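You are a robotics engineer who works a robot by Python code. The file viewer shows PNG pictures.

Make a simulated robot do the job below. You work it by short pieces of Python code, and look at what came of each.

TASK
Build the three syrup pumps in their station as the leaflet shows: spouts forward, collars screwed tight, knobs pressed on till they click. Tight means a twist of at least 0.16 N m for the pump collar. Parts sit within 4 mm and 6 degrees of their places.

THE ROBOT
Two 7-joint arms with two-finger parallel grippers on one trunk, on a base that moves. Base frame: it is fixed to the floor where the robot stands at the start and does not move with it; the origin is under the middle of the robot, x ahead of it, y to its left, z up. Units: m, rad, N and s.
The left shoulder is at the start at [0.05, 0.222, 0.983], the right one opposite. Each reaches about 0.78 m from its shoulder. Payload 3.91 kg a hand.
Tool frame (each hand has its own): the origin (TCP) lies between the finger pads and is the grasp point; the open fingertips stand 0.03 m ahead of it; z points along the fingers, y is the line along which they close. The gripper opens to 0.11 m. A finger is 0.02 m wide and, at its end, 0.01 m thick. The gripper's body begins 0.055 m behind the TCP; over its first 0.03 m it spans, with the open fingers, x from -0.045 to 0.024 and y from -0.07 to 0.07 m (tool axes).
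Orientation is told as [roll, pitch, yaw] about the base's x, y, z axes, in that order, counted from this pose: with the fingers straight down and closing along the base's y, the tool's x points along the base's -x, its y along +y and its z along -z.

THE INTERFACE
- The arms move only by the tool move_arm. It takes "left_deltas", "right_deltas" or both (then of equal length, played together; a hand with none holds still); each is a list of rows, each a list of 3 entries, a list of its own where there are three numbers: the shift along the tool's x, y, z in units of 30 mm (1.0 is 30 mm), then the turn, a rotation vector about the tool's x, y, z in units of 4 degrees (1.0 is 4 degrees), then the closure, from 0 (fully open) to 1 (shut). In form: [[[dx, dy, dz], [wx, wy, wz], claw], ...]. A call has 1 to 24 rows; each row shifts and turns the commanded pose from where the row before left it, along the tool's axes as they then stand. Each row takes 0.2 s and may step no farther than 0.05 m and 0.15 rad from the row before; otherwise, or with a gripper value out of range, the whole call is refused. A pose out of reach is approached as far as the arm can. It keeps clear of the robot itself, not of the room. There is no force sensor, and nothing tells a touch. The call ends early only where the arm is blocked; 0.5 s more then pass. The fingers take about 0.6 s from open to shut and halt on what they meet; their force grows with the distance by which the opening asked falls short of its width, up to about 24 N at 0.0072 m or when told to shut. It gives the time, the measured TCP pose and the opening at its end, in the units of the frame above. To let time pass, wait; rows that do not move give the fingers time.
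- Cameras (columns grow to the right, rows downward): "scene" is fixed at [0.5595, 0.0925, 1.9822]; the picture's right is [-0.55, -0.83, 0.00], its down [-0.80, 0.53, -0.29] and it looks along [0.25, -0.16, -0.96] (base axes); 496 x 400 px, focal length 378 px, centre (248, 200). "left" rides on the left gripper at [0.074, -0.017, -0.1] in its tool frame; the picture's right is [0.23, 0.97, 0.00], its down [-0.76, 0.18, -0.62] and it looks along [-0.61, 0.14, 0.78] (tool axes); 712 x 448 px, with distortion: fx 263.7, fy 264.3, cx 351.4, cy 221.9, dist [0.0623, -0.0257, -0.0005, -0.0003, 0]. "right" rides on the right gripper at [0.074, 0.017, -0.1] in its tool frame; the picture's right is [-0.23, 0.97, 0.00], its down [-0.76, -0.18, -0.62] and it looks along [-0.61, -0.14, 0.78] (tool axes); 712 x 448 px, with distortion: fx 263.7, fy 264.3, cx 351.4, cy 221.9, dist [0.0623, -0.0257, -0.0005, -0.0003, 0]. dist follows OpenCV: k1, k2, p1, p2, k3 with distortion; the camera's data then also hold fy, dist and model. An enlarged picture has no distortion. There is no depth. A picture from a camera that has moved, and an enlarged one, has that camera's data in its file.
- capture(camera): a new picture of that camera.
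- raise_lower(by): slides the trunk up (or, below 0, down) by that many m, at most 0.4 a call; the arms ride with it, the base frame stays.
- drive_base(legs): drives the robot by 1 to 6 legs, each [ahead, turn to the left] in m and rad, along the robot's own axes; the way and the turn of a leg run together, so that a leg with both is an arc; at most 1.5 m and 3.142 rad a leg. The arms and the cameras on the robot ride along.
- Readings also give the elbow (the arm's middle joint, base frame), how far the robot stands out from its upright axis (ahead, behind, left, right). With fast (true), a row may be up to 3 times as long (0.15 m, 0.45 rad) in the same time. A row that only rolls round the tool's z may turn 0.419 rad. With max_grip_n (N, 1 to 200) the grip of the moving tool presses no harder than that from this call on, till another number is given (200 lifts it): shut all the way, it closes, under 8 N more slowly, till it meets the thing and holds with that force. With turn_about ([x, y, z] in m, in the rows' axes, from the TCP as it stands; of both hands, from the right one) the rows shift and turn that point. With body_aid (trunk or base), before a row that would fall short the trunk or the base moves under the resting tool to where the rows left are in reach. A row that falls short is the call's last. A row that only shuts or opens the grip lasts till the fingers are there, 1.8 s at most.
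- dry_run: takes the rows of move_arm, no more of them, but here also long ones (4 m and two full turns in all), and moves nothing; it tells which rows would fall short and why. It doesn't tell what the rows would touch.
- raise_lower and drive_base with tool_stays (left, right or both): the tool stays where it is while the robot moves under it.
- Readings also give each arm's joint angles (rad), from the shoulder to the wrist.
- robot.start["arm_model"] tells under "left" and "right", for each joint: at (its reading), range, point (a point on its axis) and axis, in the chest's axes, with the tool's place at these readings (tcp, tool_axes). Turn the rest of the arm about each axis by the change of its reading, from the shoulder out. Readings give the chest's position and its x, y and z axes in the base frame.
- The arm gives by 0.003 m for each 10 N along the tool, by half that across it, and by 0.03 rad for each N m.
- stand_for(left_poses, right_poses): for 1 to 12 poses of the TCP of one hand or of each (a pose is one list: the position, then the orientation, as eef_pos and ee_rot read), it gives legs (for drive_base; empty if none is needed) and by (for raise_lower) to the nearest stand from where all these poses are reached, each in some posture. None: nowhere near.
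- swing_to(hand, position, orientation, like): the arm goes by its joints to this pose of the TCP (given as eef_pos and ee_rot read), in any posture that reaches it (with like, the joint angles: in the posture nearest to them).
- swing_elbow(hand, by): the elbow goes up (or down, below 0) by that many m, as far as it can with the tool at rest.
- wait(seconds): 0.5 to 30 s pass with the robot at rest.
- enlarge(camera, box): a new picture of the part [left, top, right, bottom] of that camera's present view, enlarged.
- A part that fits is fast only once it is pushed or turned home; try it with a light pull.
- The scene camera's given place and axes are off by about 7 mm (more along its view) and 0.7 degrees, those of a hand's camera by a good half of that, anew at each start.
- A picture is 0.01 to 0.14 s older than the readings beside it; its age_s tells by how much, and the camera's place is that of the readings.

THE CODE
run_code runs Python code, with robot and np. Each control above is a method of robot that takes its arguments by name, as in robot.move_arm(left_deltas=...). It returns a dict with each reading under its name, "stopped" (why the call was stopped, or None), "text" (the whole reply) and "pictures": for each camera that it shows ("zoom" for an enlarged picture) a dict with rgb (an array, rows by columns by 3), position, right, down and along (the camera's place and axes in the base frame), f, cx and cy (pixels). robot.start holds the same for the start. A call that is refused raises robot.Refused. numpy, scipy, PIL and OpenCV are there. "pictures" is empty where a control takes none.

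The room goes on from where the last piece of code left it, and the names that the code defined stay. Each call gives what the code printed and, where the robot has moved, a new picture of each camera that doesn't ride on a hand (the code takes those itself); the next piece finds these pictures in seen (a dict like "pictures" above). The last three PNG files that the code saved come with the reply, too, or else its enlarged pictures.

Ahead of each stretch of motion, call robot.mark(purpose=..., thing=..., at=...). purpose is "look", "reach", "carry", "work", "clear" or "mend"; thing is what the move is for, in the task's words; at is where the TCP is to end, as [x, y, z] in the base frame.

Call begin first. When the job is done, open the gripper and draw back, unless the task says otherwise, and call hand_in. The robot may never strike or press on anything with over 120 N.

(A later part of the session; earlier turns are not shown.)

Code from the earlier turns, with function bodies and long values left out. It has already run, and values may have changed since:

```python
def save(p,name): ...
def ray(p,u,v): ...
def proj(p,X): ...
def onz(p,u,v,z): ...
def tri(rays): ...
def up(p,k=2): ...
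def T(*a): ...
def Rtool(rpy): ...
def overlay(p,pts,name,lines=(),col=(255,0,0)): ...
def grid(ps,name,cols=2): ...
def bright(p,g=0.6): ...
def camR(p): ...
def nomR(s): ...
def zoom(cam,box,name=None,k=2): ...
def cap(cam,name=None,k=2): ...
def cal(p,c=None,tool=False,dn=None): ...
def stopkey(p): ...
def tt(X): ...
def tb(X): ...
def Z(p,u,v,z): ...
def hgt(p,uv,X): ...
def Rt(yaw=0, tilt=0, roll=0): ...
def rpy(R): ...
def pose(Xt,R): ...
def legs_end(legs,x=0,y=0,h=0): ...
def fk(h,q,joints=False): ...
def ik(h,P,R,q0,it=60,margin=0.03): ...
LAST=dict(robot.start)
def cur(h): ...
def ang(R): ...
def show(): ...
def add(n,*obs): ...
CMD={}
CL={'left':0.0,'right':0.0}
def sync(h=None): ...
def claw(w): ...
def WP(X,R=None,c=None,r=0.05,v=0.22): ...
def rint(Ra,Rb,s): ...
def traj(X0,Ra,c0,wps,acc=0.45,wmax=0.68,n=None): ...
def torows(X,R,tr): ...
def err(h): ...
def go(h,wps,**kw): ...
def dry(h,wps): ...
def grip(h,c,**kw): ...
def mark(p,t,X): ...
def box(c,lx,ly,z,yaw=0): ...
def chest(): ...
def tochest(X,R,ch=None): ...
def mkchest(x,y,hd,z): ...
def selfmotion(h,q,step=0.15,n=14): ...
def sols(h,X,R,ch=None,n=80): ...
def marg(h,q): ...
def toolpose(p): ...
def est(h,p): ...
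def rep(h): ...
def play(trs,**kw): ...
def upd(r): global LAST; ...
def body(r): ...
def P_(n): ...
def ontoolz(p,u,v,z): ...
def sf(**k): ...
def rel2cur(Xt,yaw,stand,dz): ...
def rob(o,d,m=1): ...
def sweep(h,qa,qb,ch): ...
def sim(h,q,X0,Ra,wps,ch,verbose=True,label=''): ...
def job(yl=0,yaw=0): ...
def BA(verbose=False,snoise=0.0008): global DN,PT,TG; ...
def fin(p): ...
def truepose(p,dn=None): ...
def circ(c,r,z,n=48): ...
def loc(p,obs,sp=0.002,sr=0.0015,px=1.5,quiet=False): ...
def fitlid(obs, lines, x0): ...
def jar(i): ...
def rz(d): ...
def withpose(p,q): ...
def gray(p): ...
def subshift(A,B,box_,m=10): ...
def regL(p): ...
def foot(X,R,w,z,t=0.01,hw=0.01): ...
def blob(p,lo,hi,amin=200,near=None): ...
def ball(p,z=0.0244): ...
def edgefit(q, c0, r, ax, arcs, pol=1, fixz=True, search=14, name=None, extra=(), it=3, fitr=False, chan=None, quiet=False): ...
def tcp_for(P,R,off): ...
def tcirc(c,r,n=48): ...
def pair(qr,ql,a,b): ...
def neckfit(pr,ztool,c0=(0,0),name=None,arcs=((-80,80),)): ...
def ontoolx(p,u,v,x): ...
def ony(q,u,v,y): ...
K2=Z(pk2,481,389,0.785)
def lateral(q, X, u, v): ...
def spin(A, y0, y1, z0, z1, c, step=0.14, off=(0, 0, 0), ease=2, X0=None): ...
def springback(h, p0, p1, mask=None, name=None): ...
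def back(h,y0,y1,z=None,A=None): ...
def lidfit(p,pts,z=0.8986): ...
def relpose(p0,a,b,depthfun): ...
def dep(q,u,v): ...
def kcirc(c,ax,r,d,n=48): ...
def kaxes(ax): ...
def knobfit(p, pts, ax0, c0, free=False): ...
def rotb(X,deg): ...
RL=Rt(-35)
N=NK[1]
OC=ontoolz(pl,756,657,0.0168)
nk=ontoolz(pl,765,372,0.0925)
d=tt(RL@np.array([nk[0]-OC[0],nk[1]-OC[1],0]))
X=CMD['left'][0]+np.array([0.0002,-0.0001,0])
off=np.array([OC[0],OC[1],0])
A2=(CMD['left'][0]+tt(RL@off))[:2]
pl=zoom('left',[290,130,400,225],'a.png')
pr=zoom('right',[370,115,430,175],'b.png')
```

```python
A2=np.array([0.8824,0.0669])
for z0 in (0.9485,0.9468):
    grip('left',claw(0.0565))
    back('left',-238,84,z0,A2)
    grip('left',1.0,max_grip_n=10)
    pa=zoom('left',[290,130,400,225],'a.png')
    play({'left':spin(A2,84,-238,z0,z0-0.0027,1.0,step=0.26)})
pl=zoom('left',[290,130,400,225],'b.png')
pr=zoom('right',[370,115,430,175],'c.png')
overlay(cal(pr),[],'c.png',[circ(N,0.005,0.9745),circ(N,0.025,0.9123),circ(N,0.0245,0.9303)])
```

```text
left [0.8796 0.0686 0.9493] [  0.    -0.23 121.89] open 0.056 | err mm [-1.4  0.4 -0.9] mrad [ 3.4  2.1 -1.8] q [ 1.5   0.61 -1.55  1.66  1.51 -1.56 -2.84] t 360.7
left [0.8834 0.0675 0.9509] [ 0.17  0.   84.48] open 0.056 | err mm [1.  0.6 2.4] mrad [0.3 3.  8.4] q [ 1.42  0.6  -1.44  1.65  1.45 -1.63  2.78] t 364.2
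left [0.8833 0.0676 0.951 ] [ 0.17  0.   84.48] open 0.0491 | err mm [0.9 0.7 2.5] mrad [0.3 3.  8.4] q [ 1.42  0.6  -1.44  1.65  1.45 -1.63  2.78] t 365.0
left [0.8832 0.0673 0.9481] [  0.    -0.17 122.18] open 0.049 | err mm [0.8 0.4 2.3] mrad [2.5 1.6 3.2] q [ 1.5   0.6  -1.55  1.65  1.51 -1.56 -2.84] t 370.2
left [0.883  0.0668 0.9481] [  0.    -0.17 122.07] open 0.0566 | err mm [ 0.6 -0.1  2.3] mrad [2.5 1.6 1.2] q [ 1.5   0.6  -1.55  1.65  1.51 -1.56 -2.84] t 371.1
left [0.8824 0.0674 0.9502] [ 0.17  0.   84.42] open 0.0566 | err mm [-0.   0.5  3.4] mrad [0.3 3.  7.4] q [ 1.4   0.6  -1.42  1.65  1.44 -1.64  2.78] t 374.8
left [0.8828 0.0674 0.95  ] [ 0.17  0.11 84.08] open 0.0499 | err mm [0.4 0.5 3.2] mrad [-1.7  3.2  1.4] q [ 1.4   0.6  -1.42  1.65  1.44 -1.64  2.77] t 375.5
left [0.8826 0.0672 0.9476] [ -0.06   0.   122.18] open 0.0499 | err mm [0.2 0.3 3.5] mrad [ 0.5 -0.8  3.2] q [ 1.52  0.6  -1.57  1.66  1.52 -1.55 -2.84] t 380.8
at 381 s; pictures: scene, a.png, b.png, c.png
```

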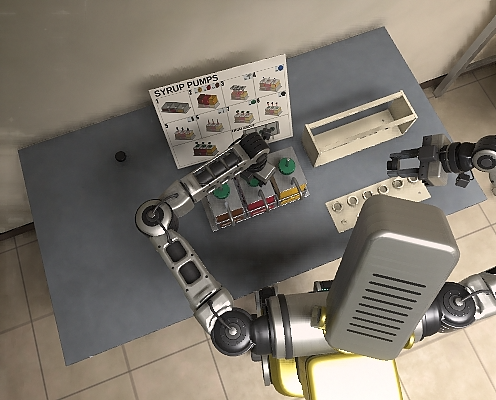

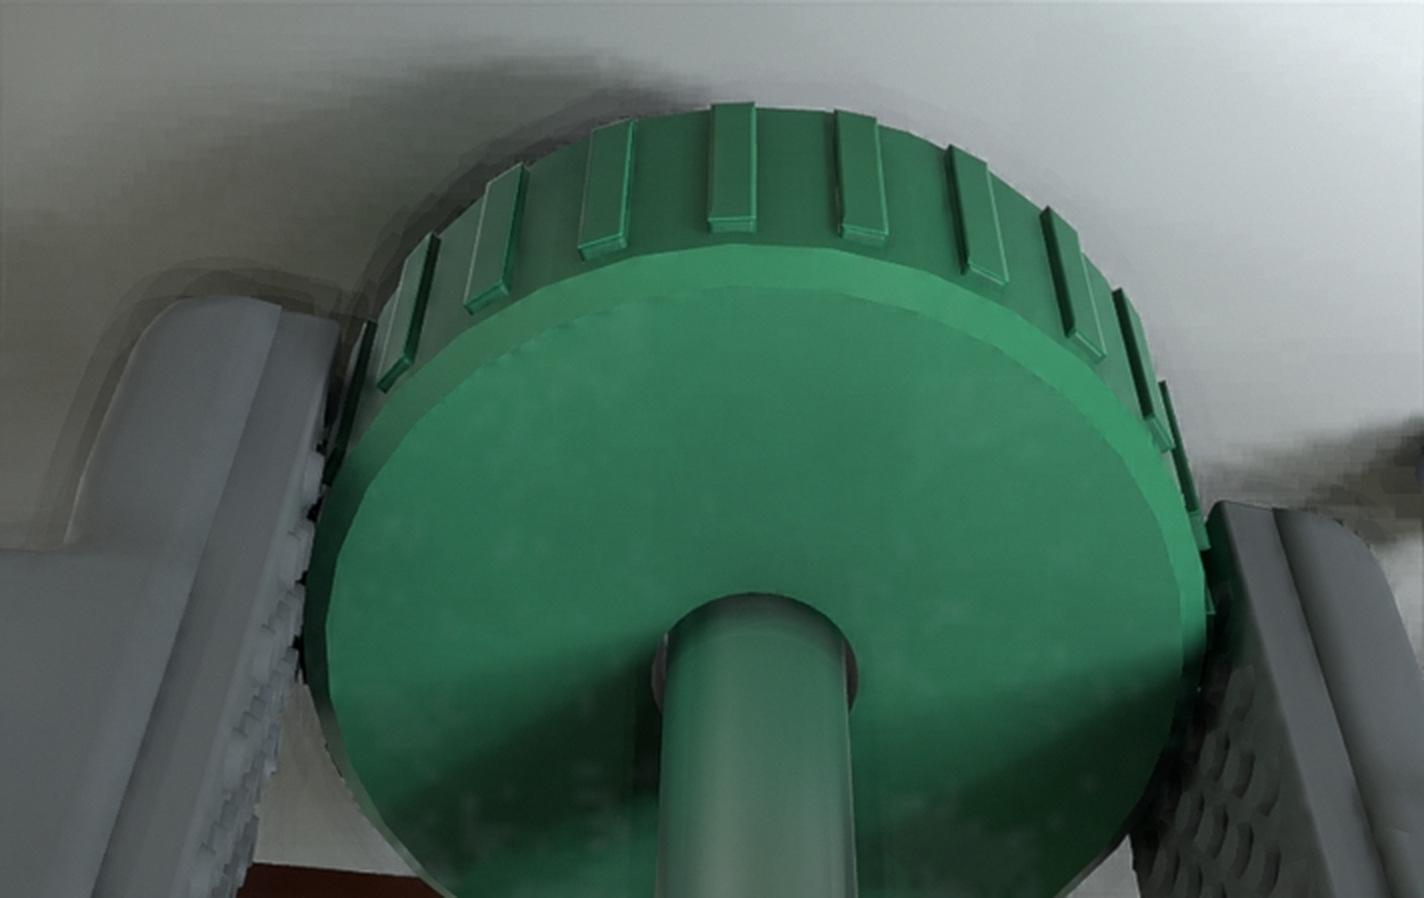

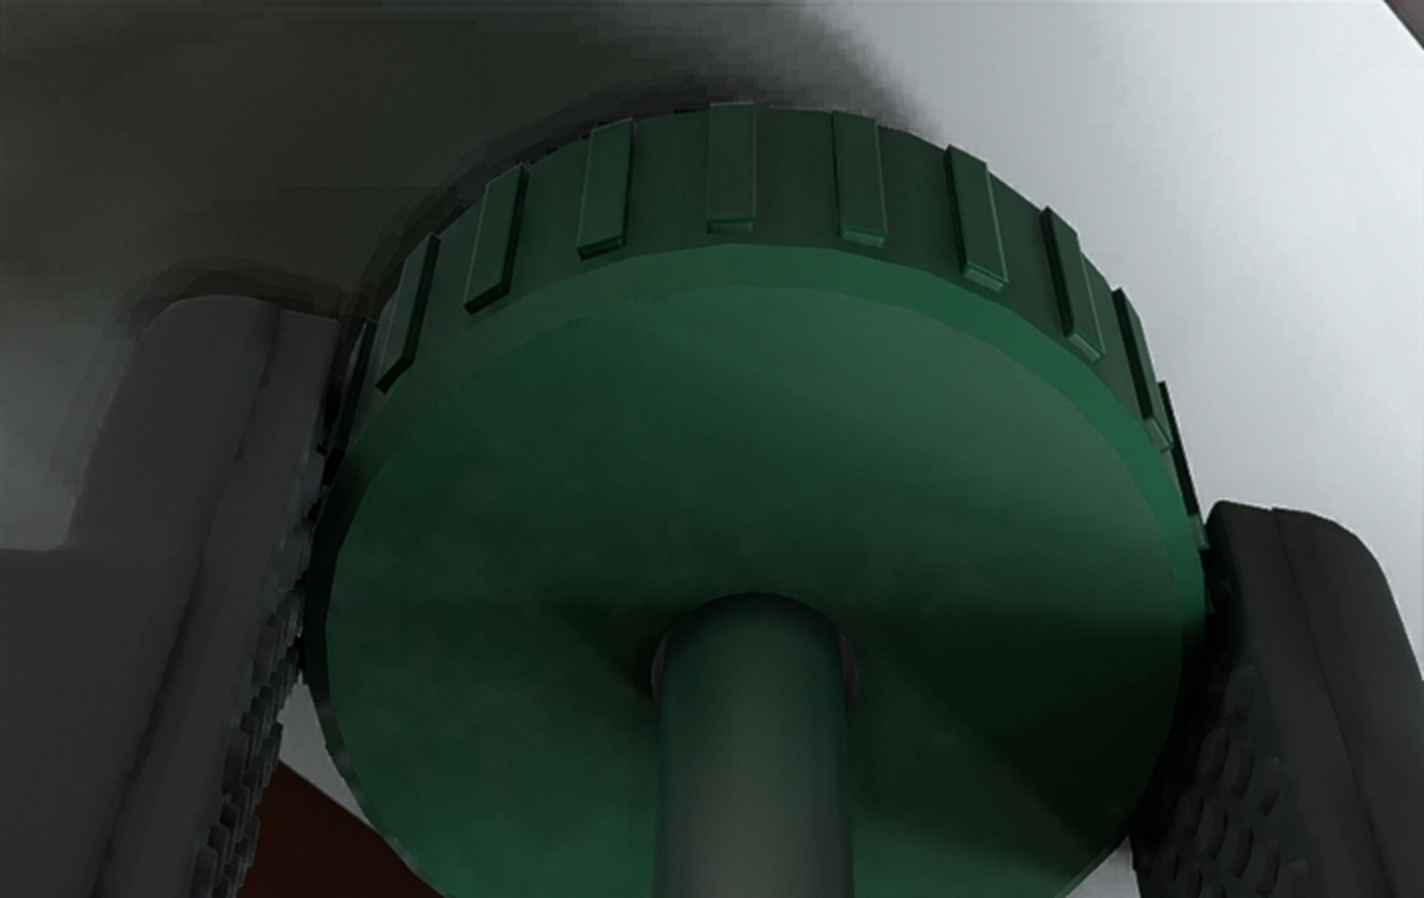

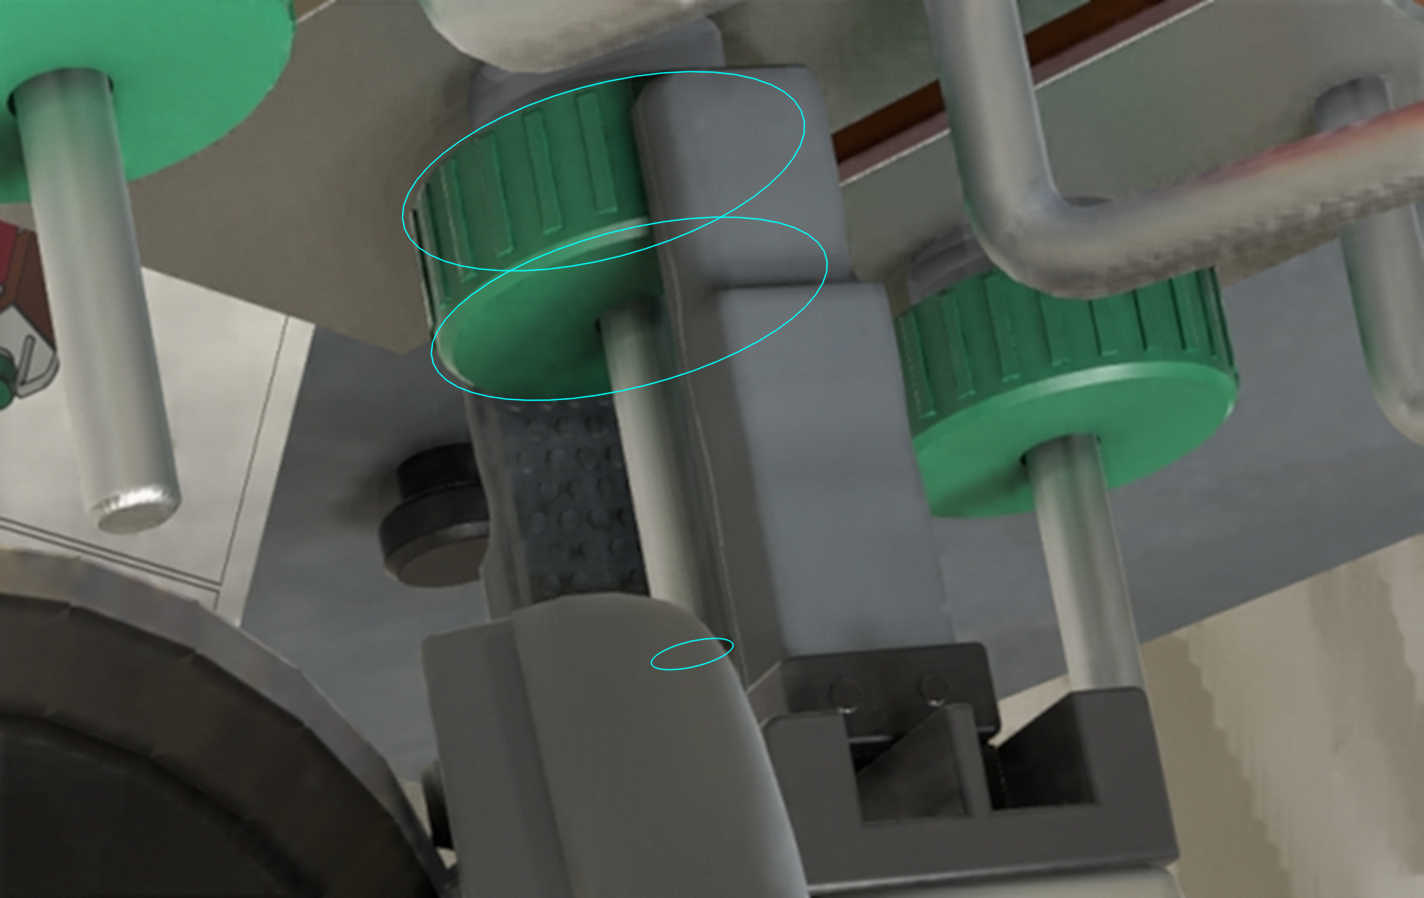

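```python
grip('left',claw(0.0565))
back('left',-238,84,0.9445,A2)
grip('left',1.0,max_grip_n=12)
pa=zoom('left',[290,130,400,180],'a.png')
t1=spin(A2,84,-118,0.9445,0.9430,1.0,step=0.26)[:-2]
y1=ang(t1[-1]['R'])[2]
t2=spin(A2,y1,-173,t1[-1]['X'][2],0.9428,1.0,step=0.14,ease=0)
play({'left':t1+t2})
pl=zoom('left',[290,130,400,180],'b.png')
pr=zoom('right',[370,115,430,175],'c.png')
overlay(cal(pr),[],'c.png',[circ(N,0.005,0.9745),circ(N,0.025,0.9103),circ(N,0.0245,0.9283)])
```

```text
left [0.8826 0.0671 0.9476] [  0.     0.   122.12] open 0.0566 | err mm [0.2 0.2 3.5] mrad [0.  0.  2.2] q [ 1.52  0.6  -1.57  1.66  1.52 -1.55 -2.84] t 381.3
left [0.8828 0.0684 0.9473] [ 0.23 -0.23 84.31] open 0.0566 | err mm [0.4 1.5 2.8] mrad [4.4 3.6 5.4] q [ 1.4   0.6  -1.43  1.65  1.44 -1.63  2.78] t 385.1
left [0.8829 0.0683 0.9471] [ 0.23 -0.23 83.96] open 0.0492 | err mm [0.5 1.4 2.6] mrad [ 4.4  3.6 -0.6] q [ 1.4   0.6  -1.43  1.65  1.44 -1.63  2.77] t 385.8
left [0.8842 0.0682 0.9448] [   0.34    0.06 -172.73] open 0.0496 | err mm [1.8 1.3 2. ] mrad [-5.8 -1.7  4.7] q [ 1.47  0.61 -1.53  1.66  1.49 -1.56 -1.7 ] t 391.0
at 391 s; pictures: scene, a.png, b.png, c.png
```

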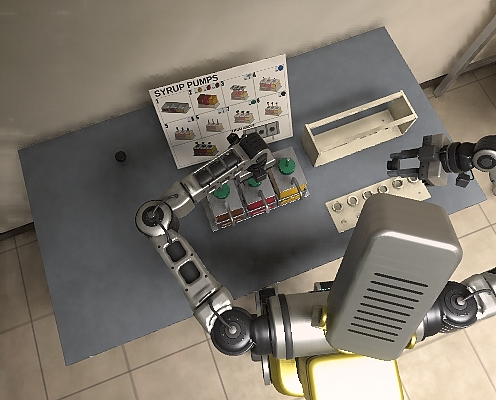

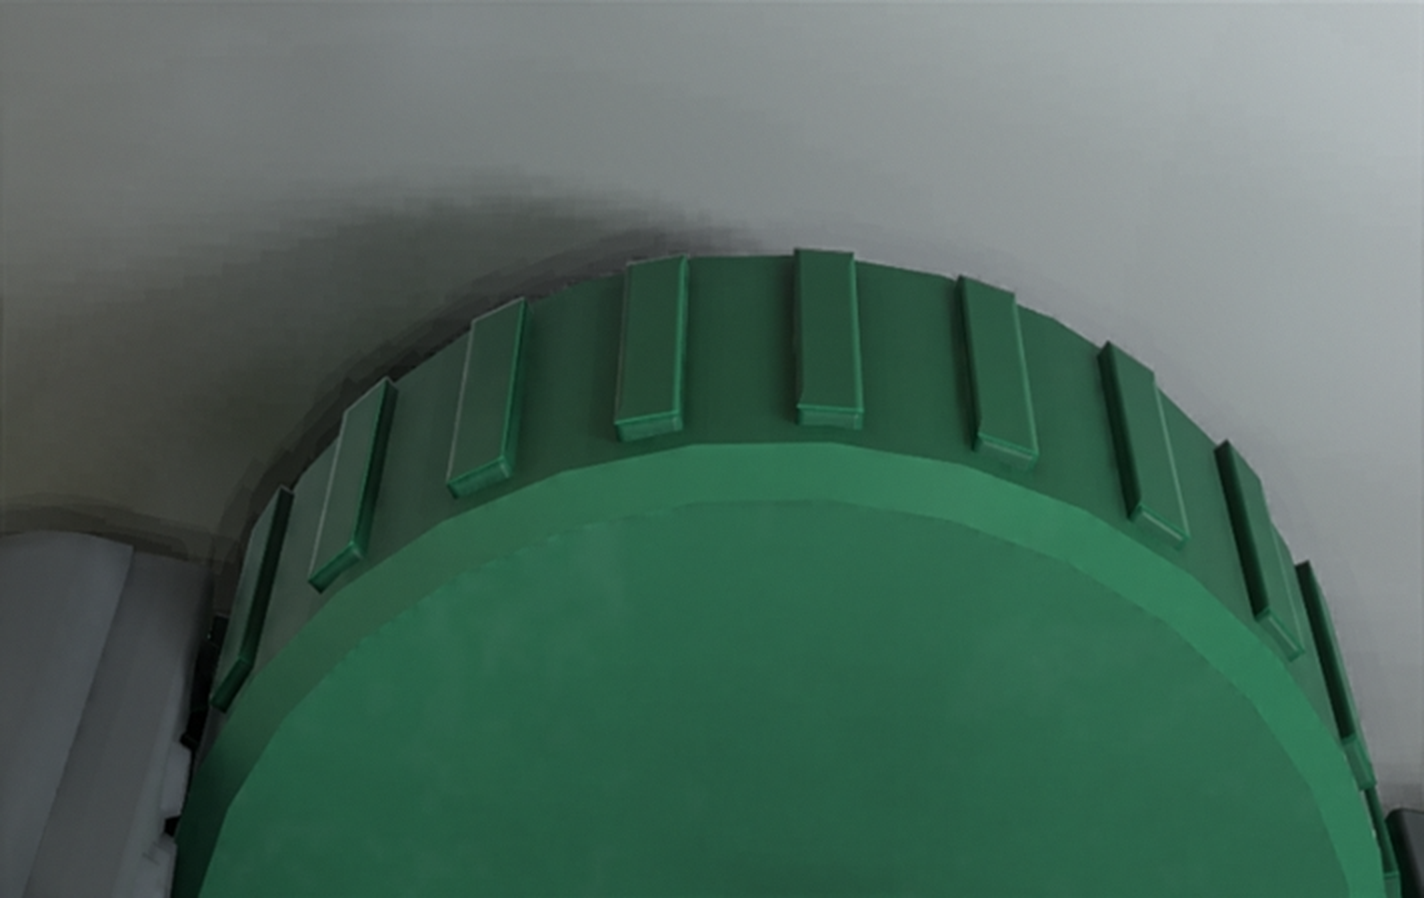

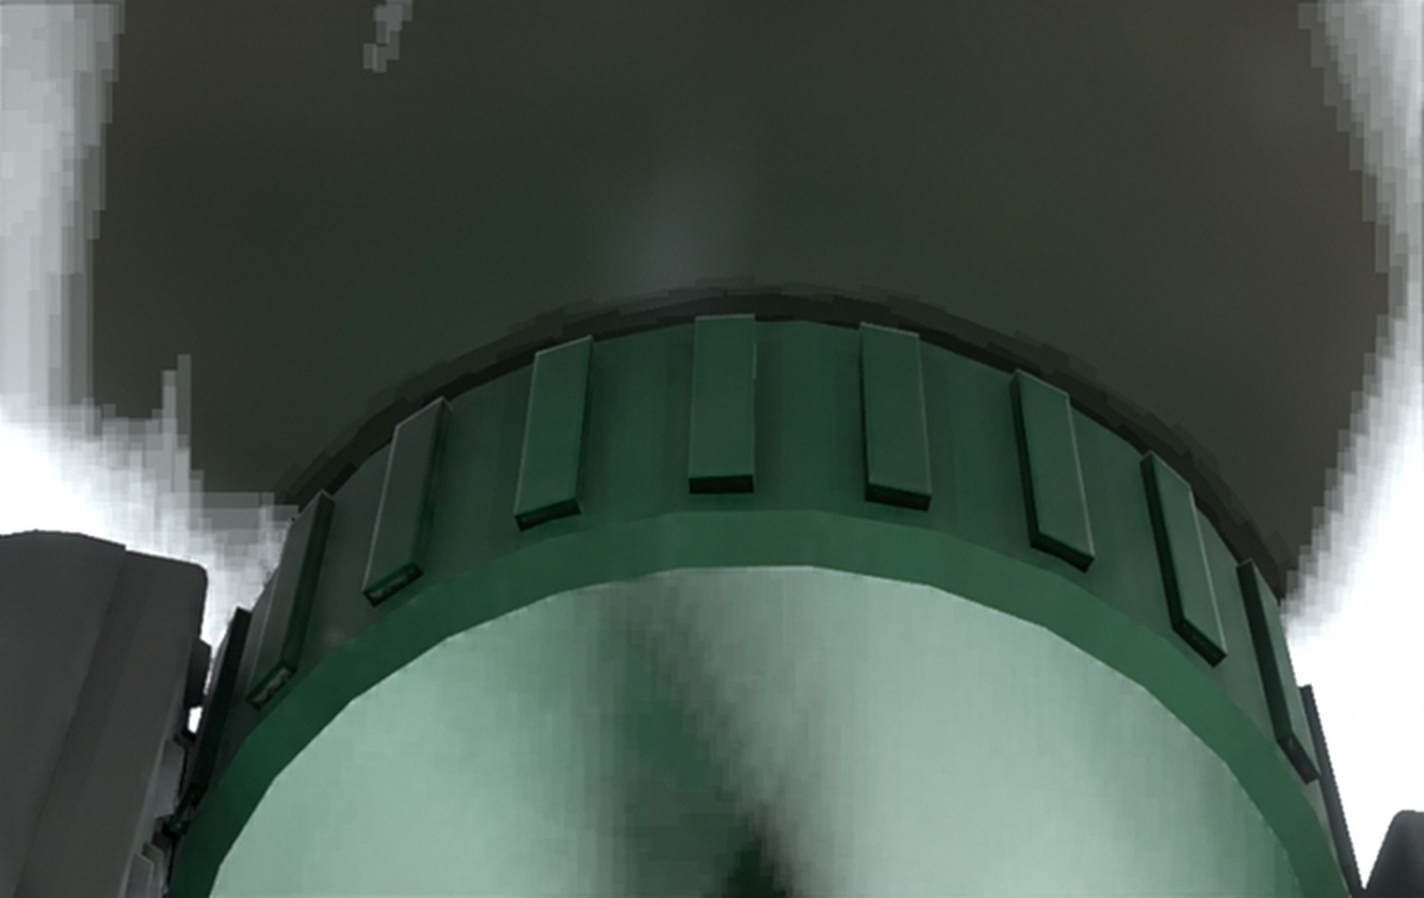

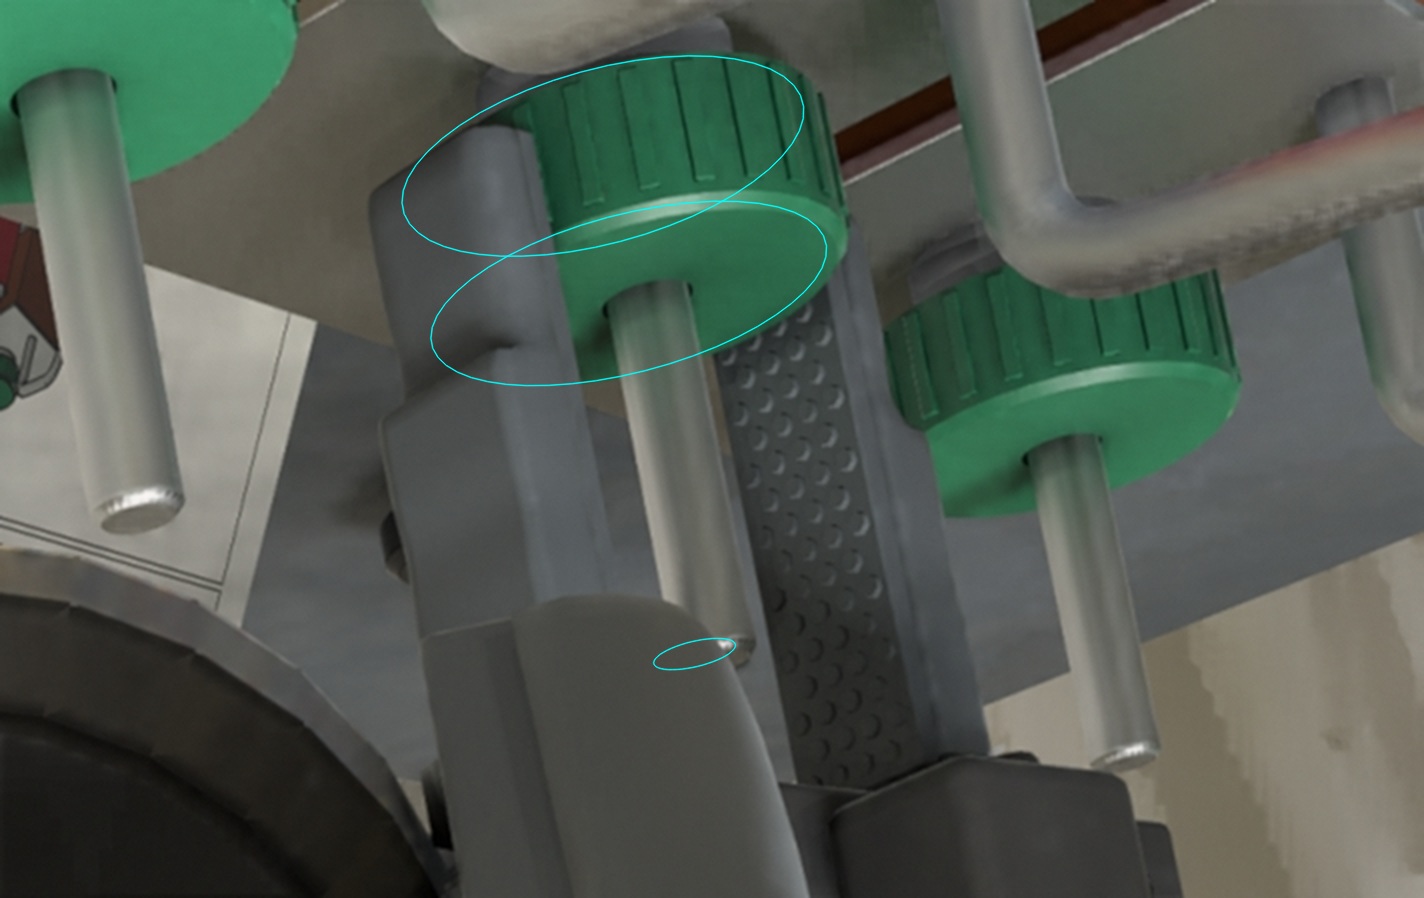

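```python
X0=CMD['left'][0]; YK=-100
wl=[WP([X0[0],X0[1],1.018],Rt(-172),r=0.01,v=0.12),WP([0.86,0.25,1.02],Rt(-135),r=0.07),WP([K2[0]+0.002,K2[1]-0.004,0.88],Rt(YK-2),r=0.035),WP([K2[0],K2[1]-0.0005,0.828],Rt(YK),v=0.1)]
wr=[WP([0.76,-0.21,1.08],Rt(60,55),v=0.1)]
sim('left',LAST['left_joint angles'],*CMD['left'],wl,None); sim('right',LAST['right_joint angles'],*CMD['right'],wr,None); dry('right',wr)
mark('clear','pump collar 3',[X0[0],X0[1],1.02])
grip('left',claw(0.0575))
mark('reach','knob 2',[K2[0],K2[1],0.796])
tl=traj(*CMD['left'],CL['left'],wl)
play({'left':tl,'right':traj(*CMD['right'],CL['right'],wr,n=len(tl))})
pl=zoom('left',[245,60,445,230],'a.png')
overlay(cal(pl),[],'a.png',[circ(K2,0.016,0.785),circ(K2,0.019,0.782),circ(K2,0.012,0.7595)])
ps=zoom('scene',[195,140,315,236],'b.png',k=3)
RREF=zoom('right',[290,40,450,160],'c.png')
```

```text
[0.882 0.067 1.018] [ 1.6   0.6  -1.46  1.65  1.6  -1.69 -1.69] ok margin 0.32 j6 dq 0.03
 [0.86 0.25 1.02] [ 1.59  1.19 -1.44  1.96  1.63 -1.71 -1.32] ok margin 0.30 j6 dq 0.12
 [0.818 0.36  0.88 ] [ 1.3   1.54 -1.63  2.03  1.41 -1.28 -1.  ] ok margin 0.32 j6 dq 0.09
 [0.816 0.363 0.828] [ 1.21  1.48 -1.71  1.96  1.34 -1.13 -0.95] ok margin 0.50 j4 dq 0.05
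 [ 0.76 -0.21  1.08] [ 1.25  1.24 -1.12  2.04  2.09 -0.94 -0.67] ok margin 0.44 j4 dq 0.06
5 rows: every row is in reach
left [0.8819 0.0679 0.9448] [   0.23   -0.11 -172.9 ] open 0.0577 | err mm [-0.5  1.   2. ] mrad [-4.2  1.5  1.7] q [ 1.47  0.61 -1.53  1.66  1.49 -1.56 -1.71] t 391.6
left [0.8131 0.3631 0.8324] [ -0.23   0.   -99.9 ] open 0.0577 | err mm [-2.7 -0.2  4.4] mrad [0.7 3.9 1.8] q [ 1.14  1.49 -1.62  1.96  1.34 -1.14 -0.96] t 395.4
right [ 0.7597 -0.2102  1.0821] [ -0.11 -55.18  60.07] open 0.0366 | err mm [-0.3 -0.2  2.1] mrad [ 2.1 -2.5 -0.4] q [ 1.24  1.24 -1.09  2.03  2.09 -0.95 -0.67] t 395.4
at 395 s; pictures: scene, a.png, b.png, c.png
```

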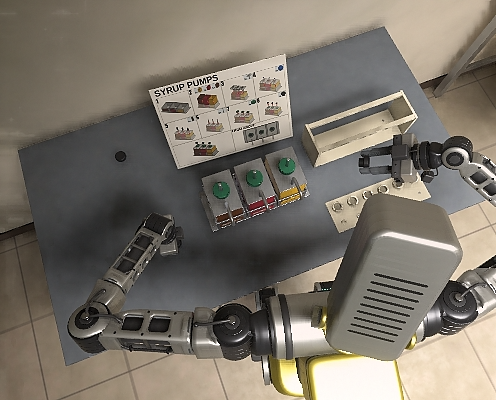

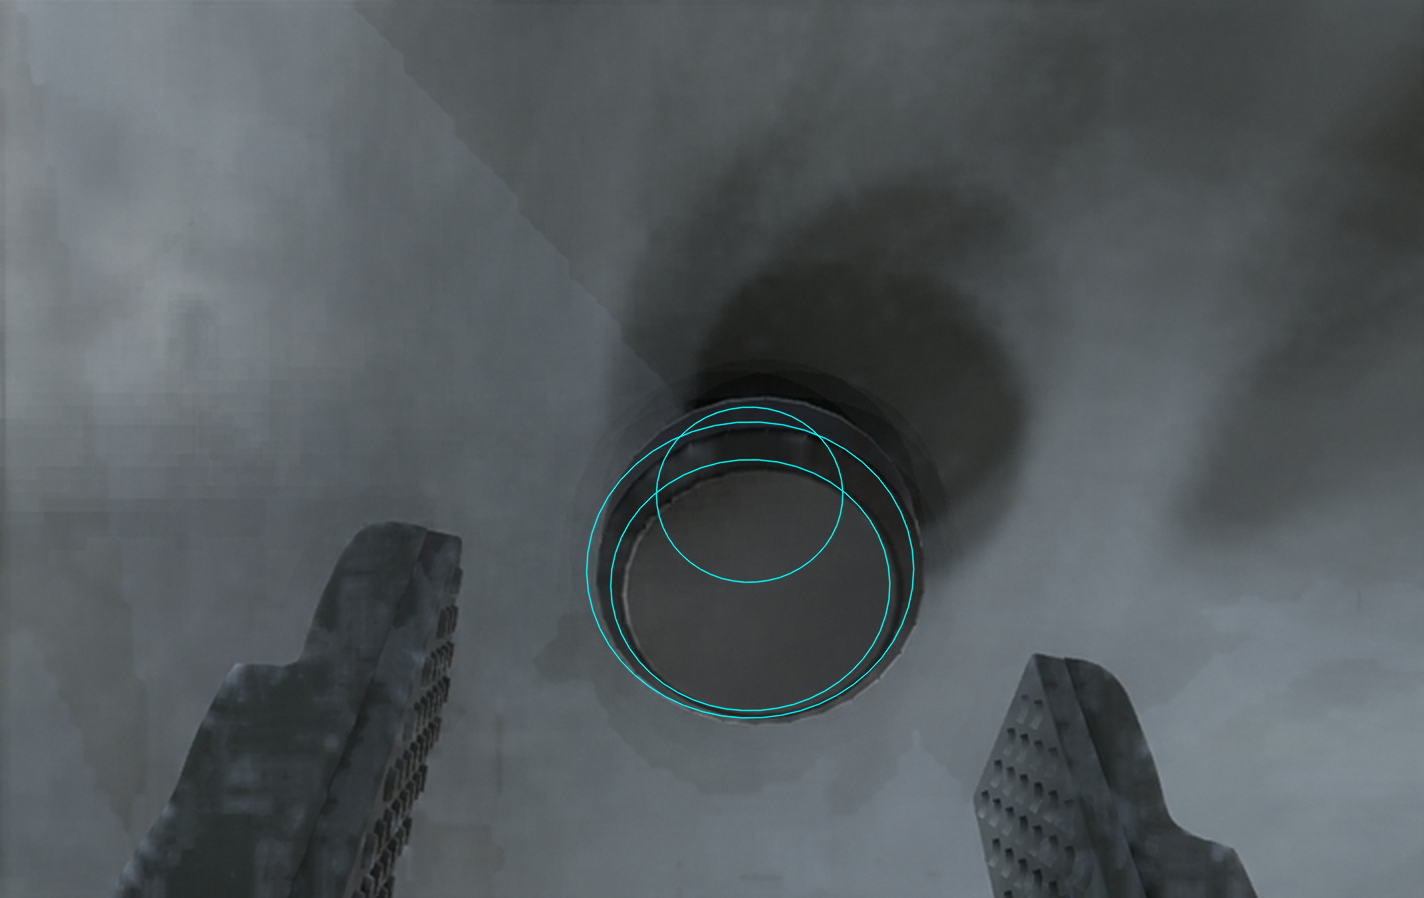

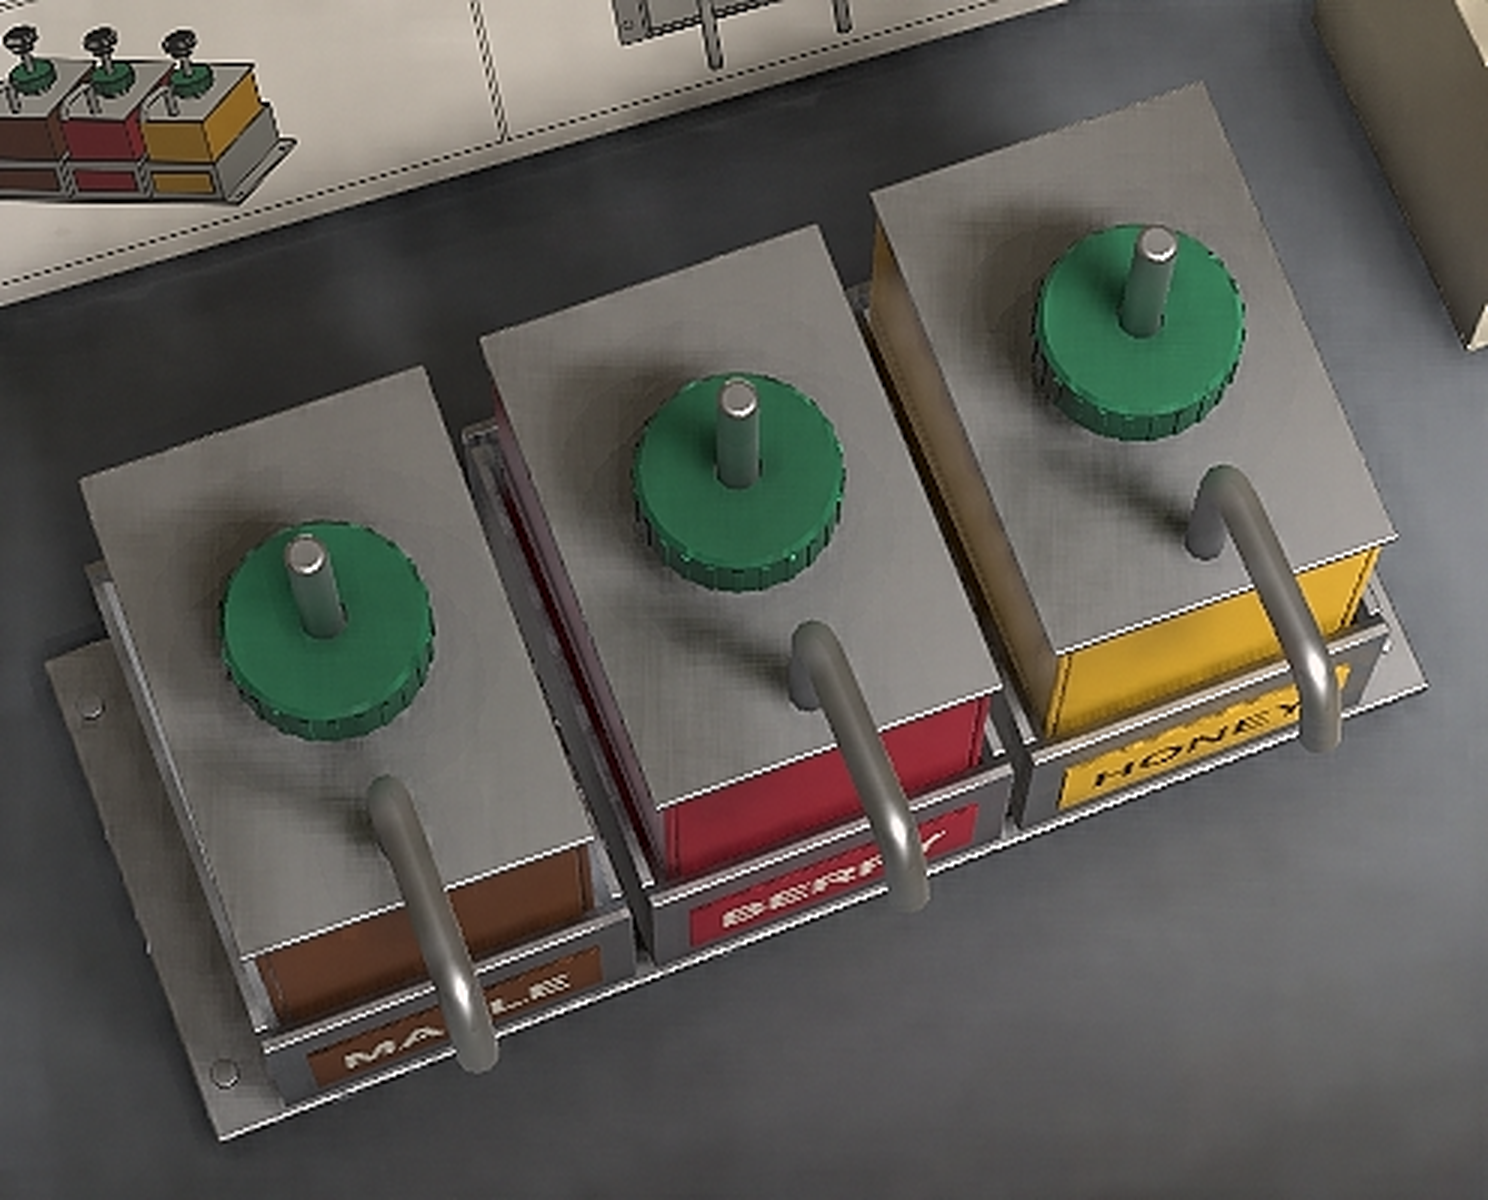

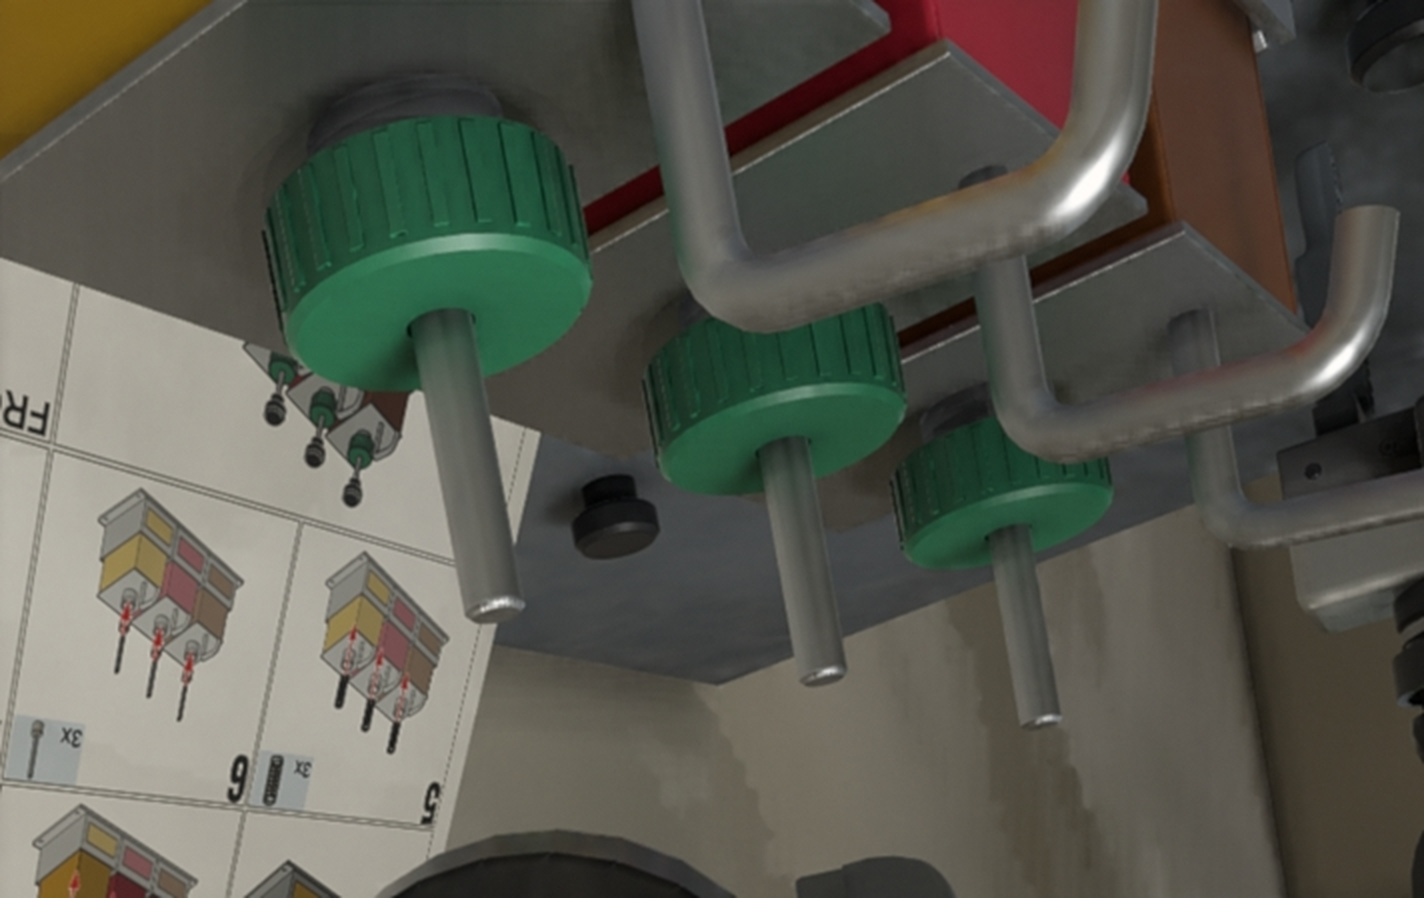

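```python
qs=cal(ps); qR=cal(RREF)
for a,b in [((307,552),(1040,723)),((738,398),(822,679)),((1157,244),(496,613))]: print(Z(ps,*a,0.975),pair(qs,qR,a,b))
print(lidfit(ps,dict(FL=(658,807),FR=(1002,688),BL=(480,338),BR=(816,225))))
kk=Z(pl,760,593,0.785); Xp=toolpose(pl)[0]; print(kk,Xp,ontoolz(pl,760,593,Xp[2]-0.785))
d=kk[:2]-Xp[:2]; X=CMD['left'][0][:2]+0.8*d
go('left',[WP([X[0],X[1],0.7922],Rt(YK),v=0.08)])
pl=zoom('left',[245,60,445,230],'a.png')
overlay(cal(pl,tool=True),[],'a.png',[tcirc([0,0,0.011],0.016),tcirc([0,0,0.014],0.019)])
```

```text
[0.8822 0.171  0.975 ] (array([0.8823, 0.171 , 0.974 ]), array([0.3, 0.3]))
[0.8814 0.066  0.975 ] (array([0.8817, 0.0659, 0.9744]), array([0.1, 0.1]))
[ 0.8815 -0.0382  0.975 ] (array([ 0.8819, -0.0384,  0.9745]), array([0.2, 0.2]))
(array([0.8812, 0.0659]), np.float64(-1.24), np.float64(0.9))
[0.817  0.3637 0.785 ] [0.8144 0.3631 0.8328] [0.001  0.0026 0.0478]
left [0.8157 0.3631 0.7963] [ -0.23   0.   -99.9 ] open 0.0577 | err mm [-2.2 -0.6  4.1] mrad [0.7 3.9 1.8] q [ 1.08  1.43 -1.66  1.89  1.3  -1.06 -0.95] t 396.5
at 396 s; pictures: scene, a.png
```

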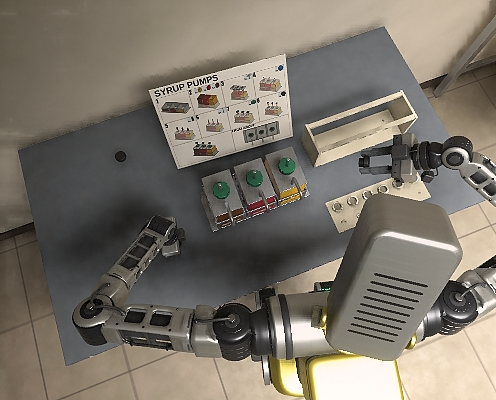

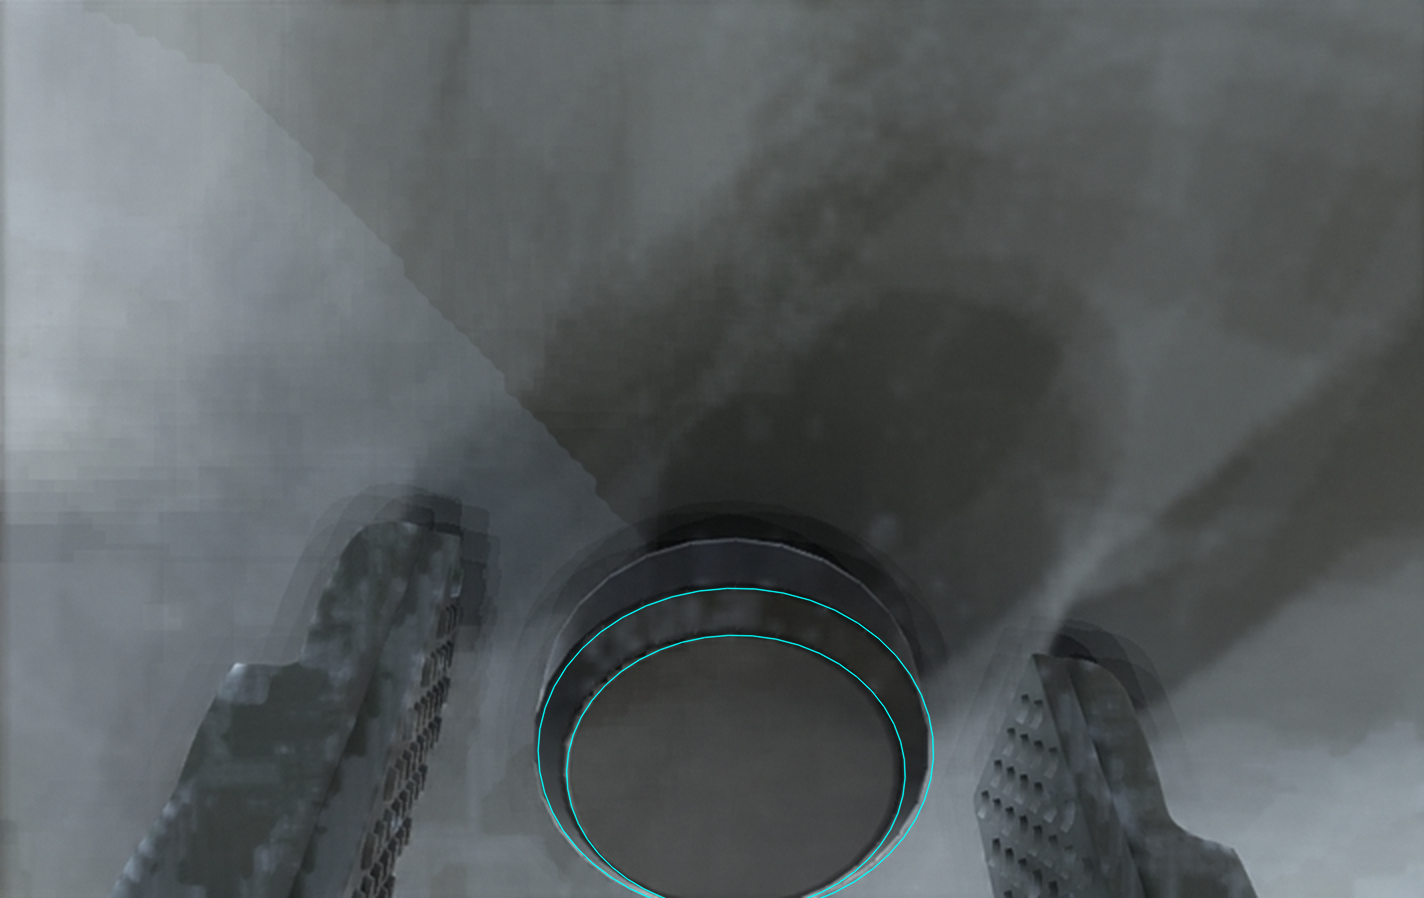

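```python
import inspect
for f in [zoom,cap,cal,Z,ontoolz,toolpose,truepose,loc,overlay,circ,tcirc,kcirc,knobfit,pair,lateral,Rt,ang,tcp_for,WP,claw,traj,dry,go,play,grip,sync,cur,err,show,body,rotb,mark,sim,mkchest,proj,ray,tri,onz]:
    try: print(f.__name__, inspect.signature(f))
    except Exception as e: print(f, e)
show()
print(CMD, CL)
p=cap('left','l0'); p2=cap('right','r0')
```

```text
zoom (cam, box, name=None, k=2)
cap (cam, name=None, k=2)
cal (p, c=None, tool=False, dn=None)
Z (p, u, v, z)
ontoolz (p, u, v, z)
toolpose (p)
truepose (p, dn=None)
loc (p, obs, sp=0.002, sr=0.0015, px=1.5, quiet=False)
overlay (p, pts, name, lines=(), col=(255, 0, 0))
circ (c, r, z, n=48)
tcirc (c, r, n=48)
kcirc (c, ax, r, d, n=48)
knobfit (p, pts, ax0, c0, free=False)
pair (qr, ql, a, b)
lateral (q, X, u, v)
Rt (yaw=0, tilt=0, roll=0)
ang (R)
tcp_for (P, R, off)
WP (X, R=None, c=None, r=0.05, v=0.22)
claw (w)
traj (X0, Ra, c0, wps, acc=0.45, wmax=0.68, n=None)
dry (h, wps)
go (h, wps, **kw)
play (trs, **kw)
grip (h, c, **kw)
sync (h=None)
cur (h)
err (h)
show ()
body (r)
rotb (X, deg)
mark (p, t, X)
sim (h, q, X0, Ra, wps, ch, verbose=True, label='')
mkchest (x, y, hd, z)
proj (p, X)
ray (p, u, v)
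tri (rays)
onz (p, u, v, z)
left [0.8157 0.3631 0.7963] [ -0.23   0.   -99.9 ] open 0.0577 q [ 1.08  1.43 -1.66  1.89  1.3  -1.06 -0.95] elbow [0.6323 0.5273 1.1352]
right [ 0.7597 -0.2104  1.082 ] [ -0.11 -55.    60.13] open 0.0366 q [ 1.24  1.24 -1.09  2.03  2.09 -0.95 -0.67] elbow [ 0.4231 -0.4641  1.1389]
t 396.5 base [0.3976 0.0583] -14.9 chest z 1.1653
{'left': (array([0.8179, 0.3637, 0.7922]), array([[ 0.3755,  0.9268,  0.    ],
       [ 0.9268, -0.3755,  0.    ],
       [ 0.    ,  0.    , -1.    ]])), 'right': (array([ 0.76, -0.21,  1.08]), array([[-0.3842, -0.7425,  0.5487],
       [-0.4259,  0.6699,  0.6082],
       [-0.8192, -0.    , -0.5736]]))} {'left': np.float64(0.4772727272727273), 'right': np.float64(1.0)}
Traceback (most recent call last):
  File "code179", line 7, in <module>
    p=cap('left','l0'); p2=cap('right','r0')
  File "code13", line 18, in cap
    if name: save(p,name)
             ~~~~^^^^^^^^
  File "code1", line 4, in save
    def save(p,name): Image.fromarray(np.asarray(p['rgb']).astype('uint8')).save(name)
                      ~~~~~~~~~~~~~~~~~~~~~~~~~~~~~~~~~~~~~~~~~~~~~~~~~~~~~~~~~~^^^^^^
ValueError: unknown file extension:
at 396 s; pictures: none, as the robot has not moved
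```

```python
p=cap('left','l0.png'); p2=cap('right','r0.png'); s=cap('scene','s0.png')
```

```text
at 396 s; pictures: l0.png, r0.png, s0.png
```

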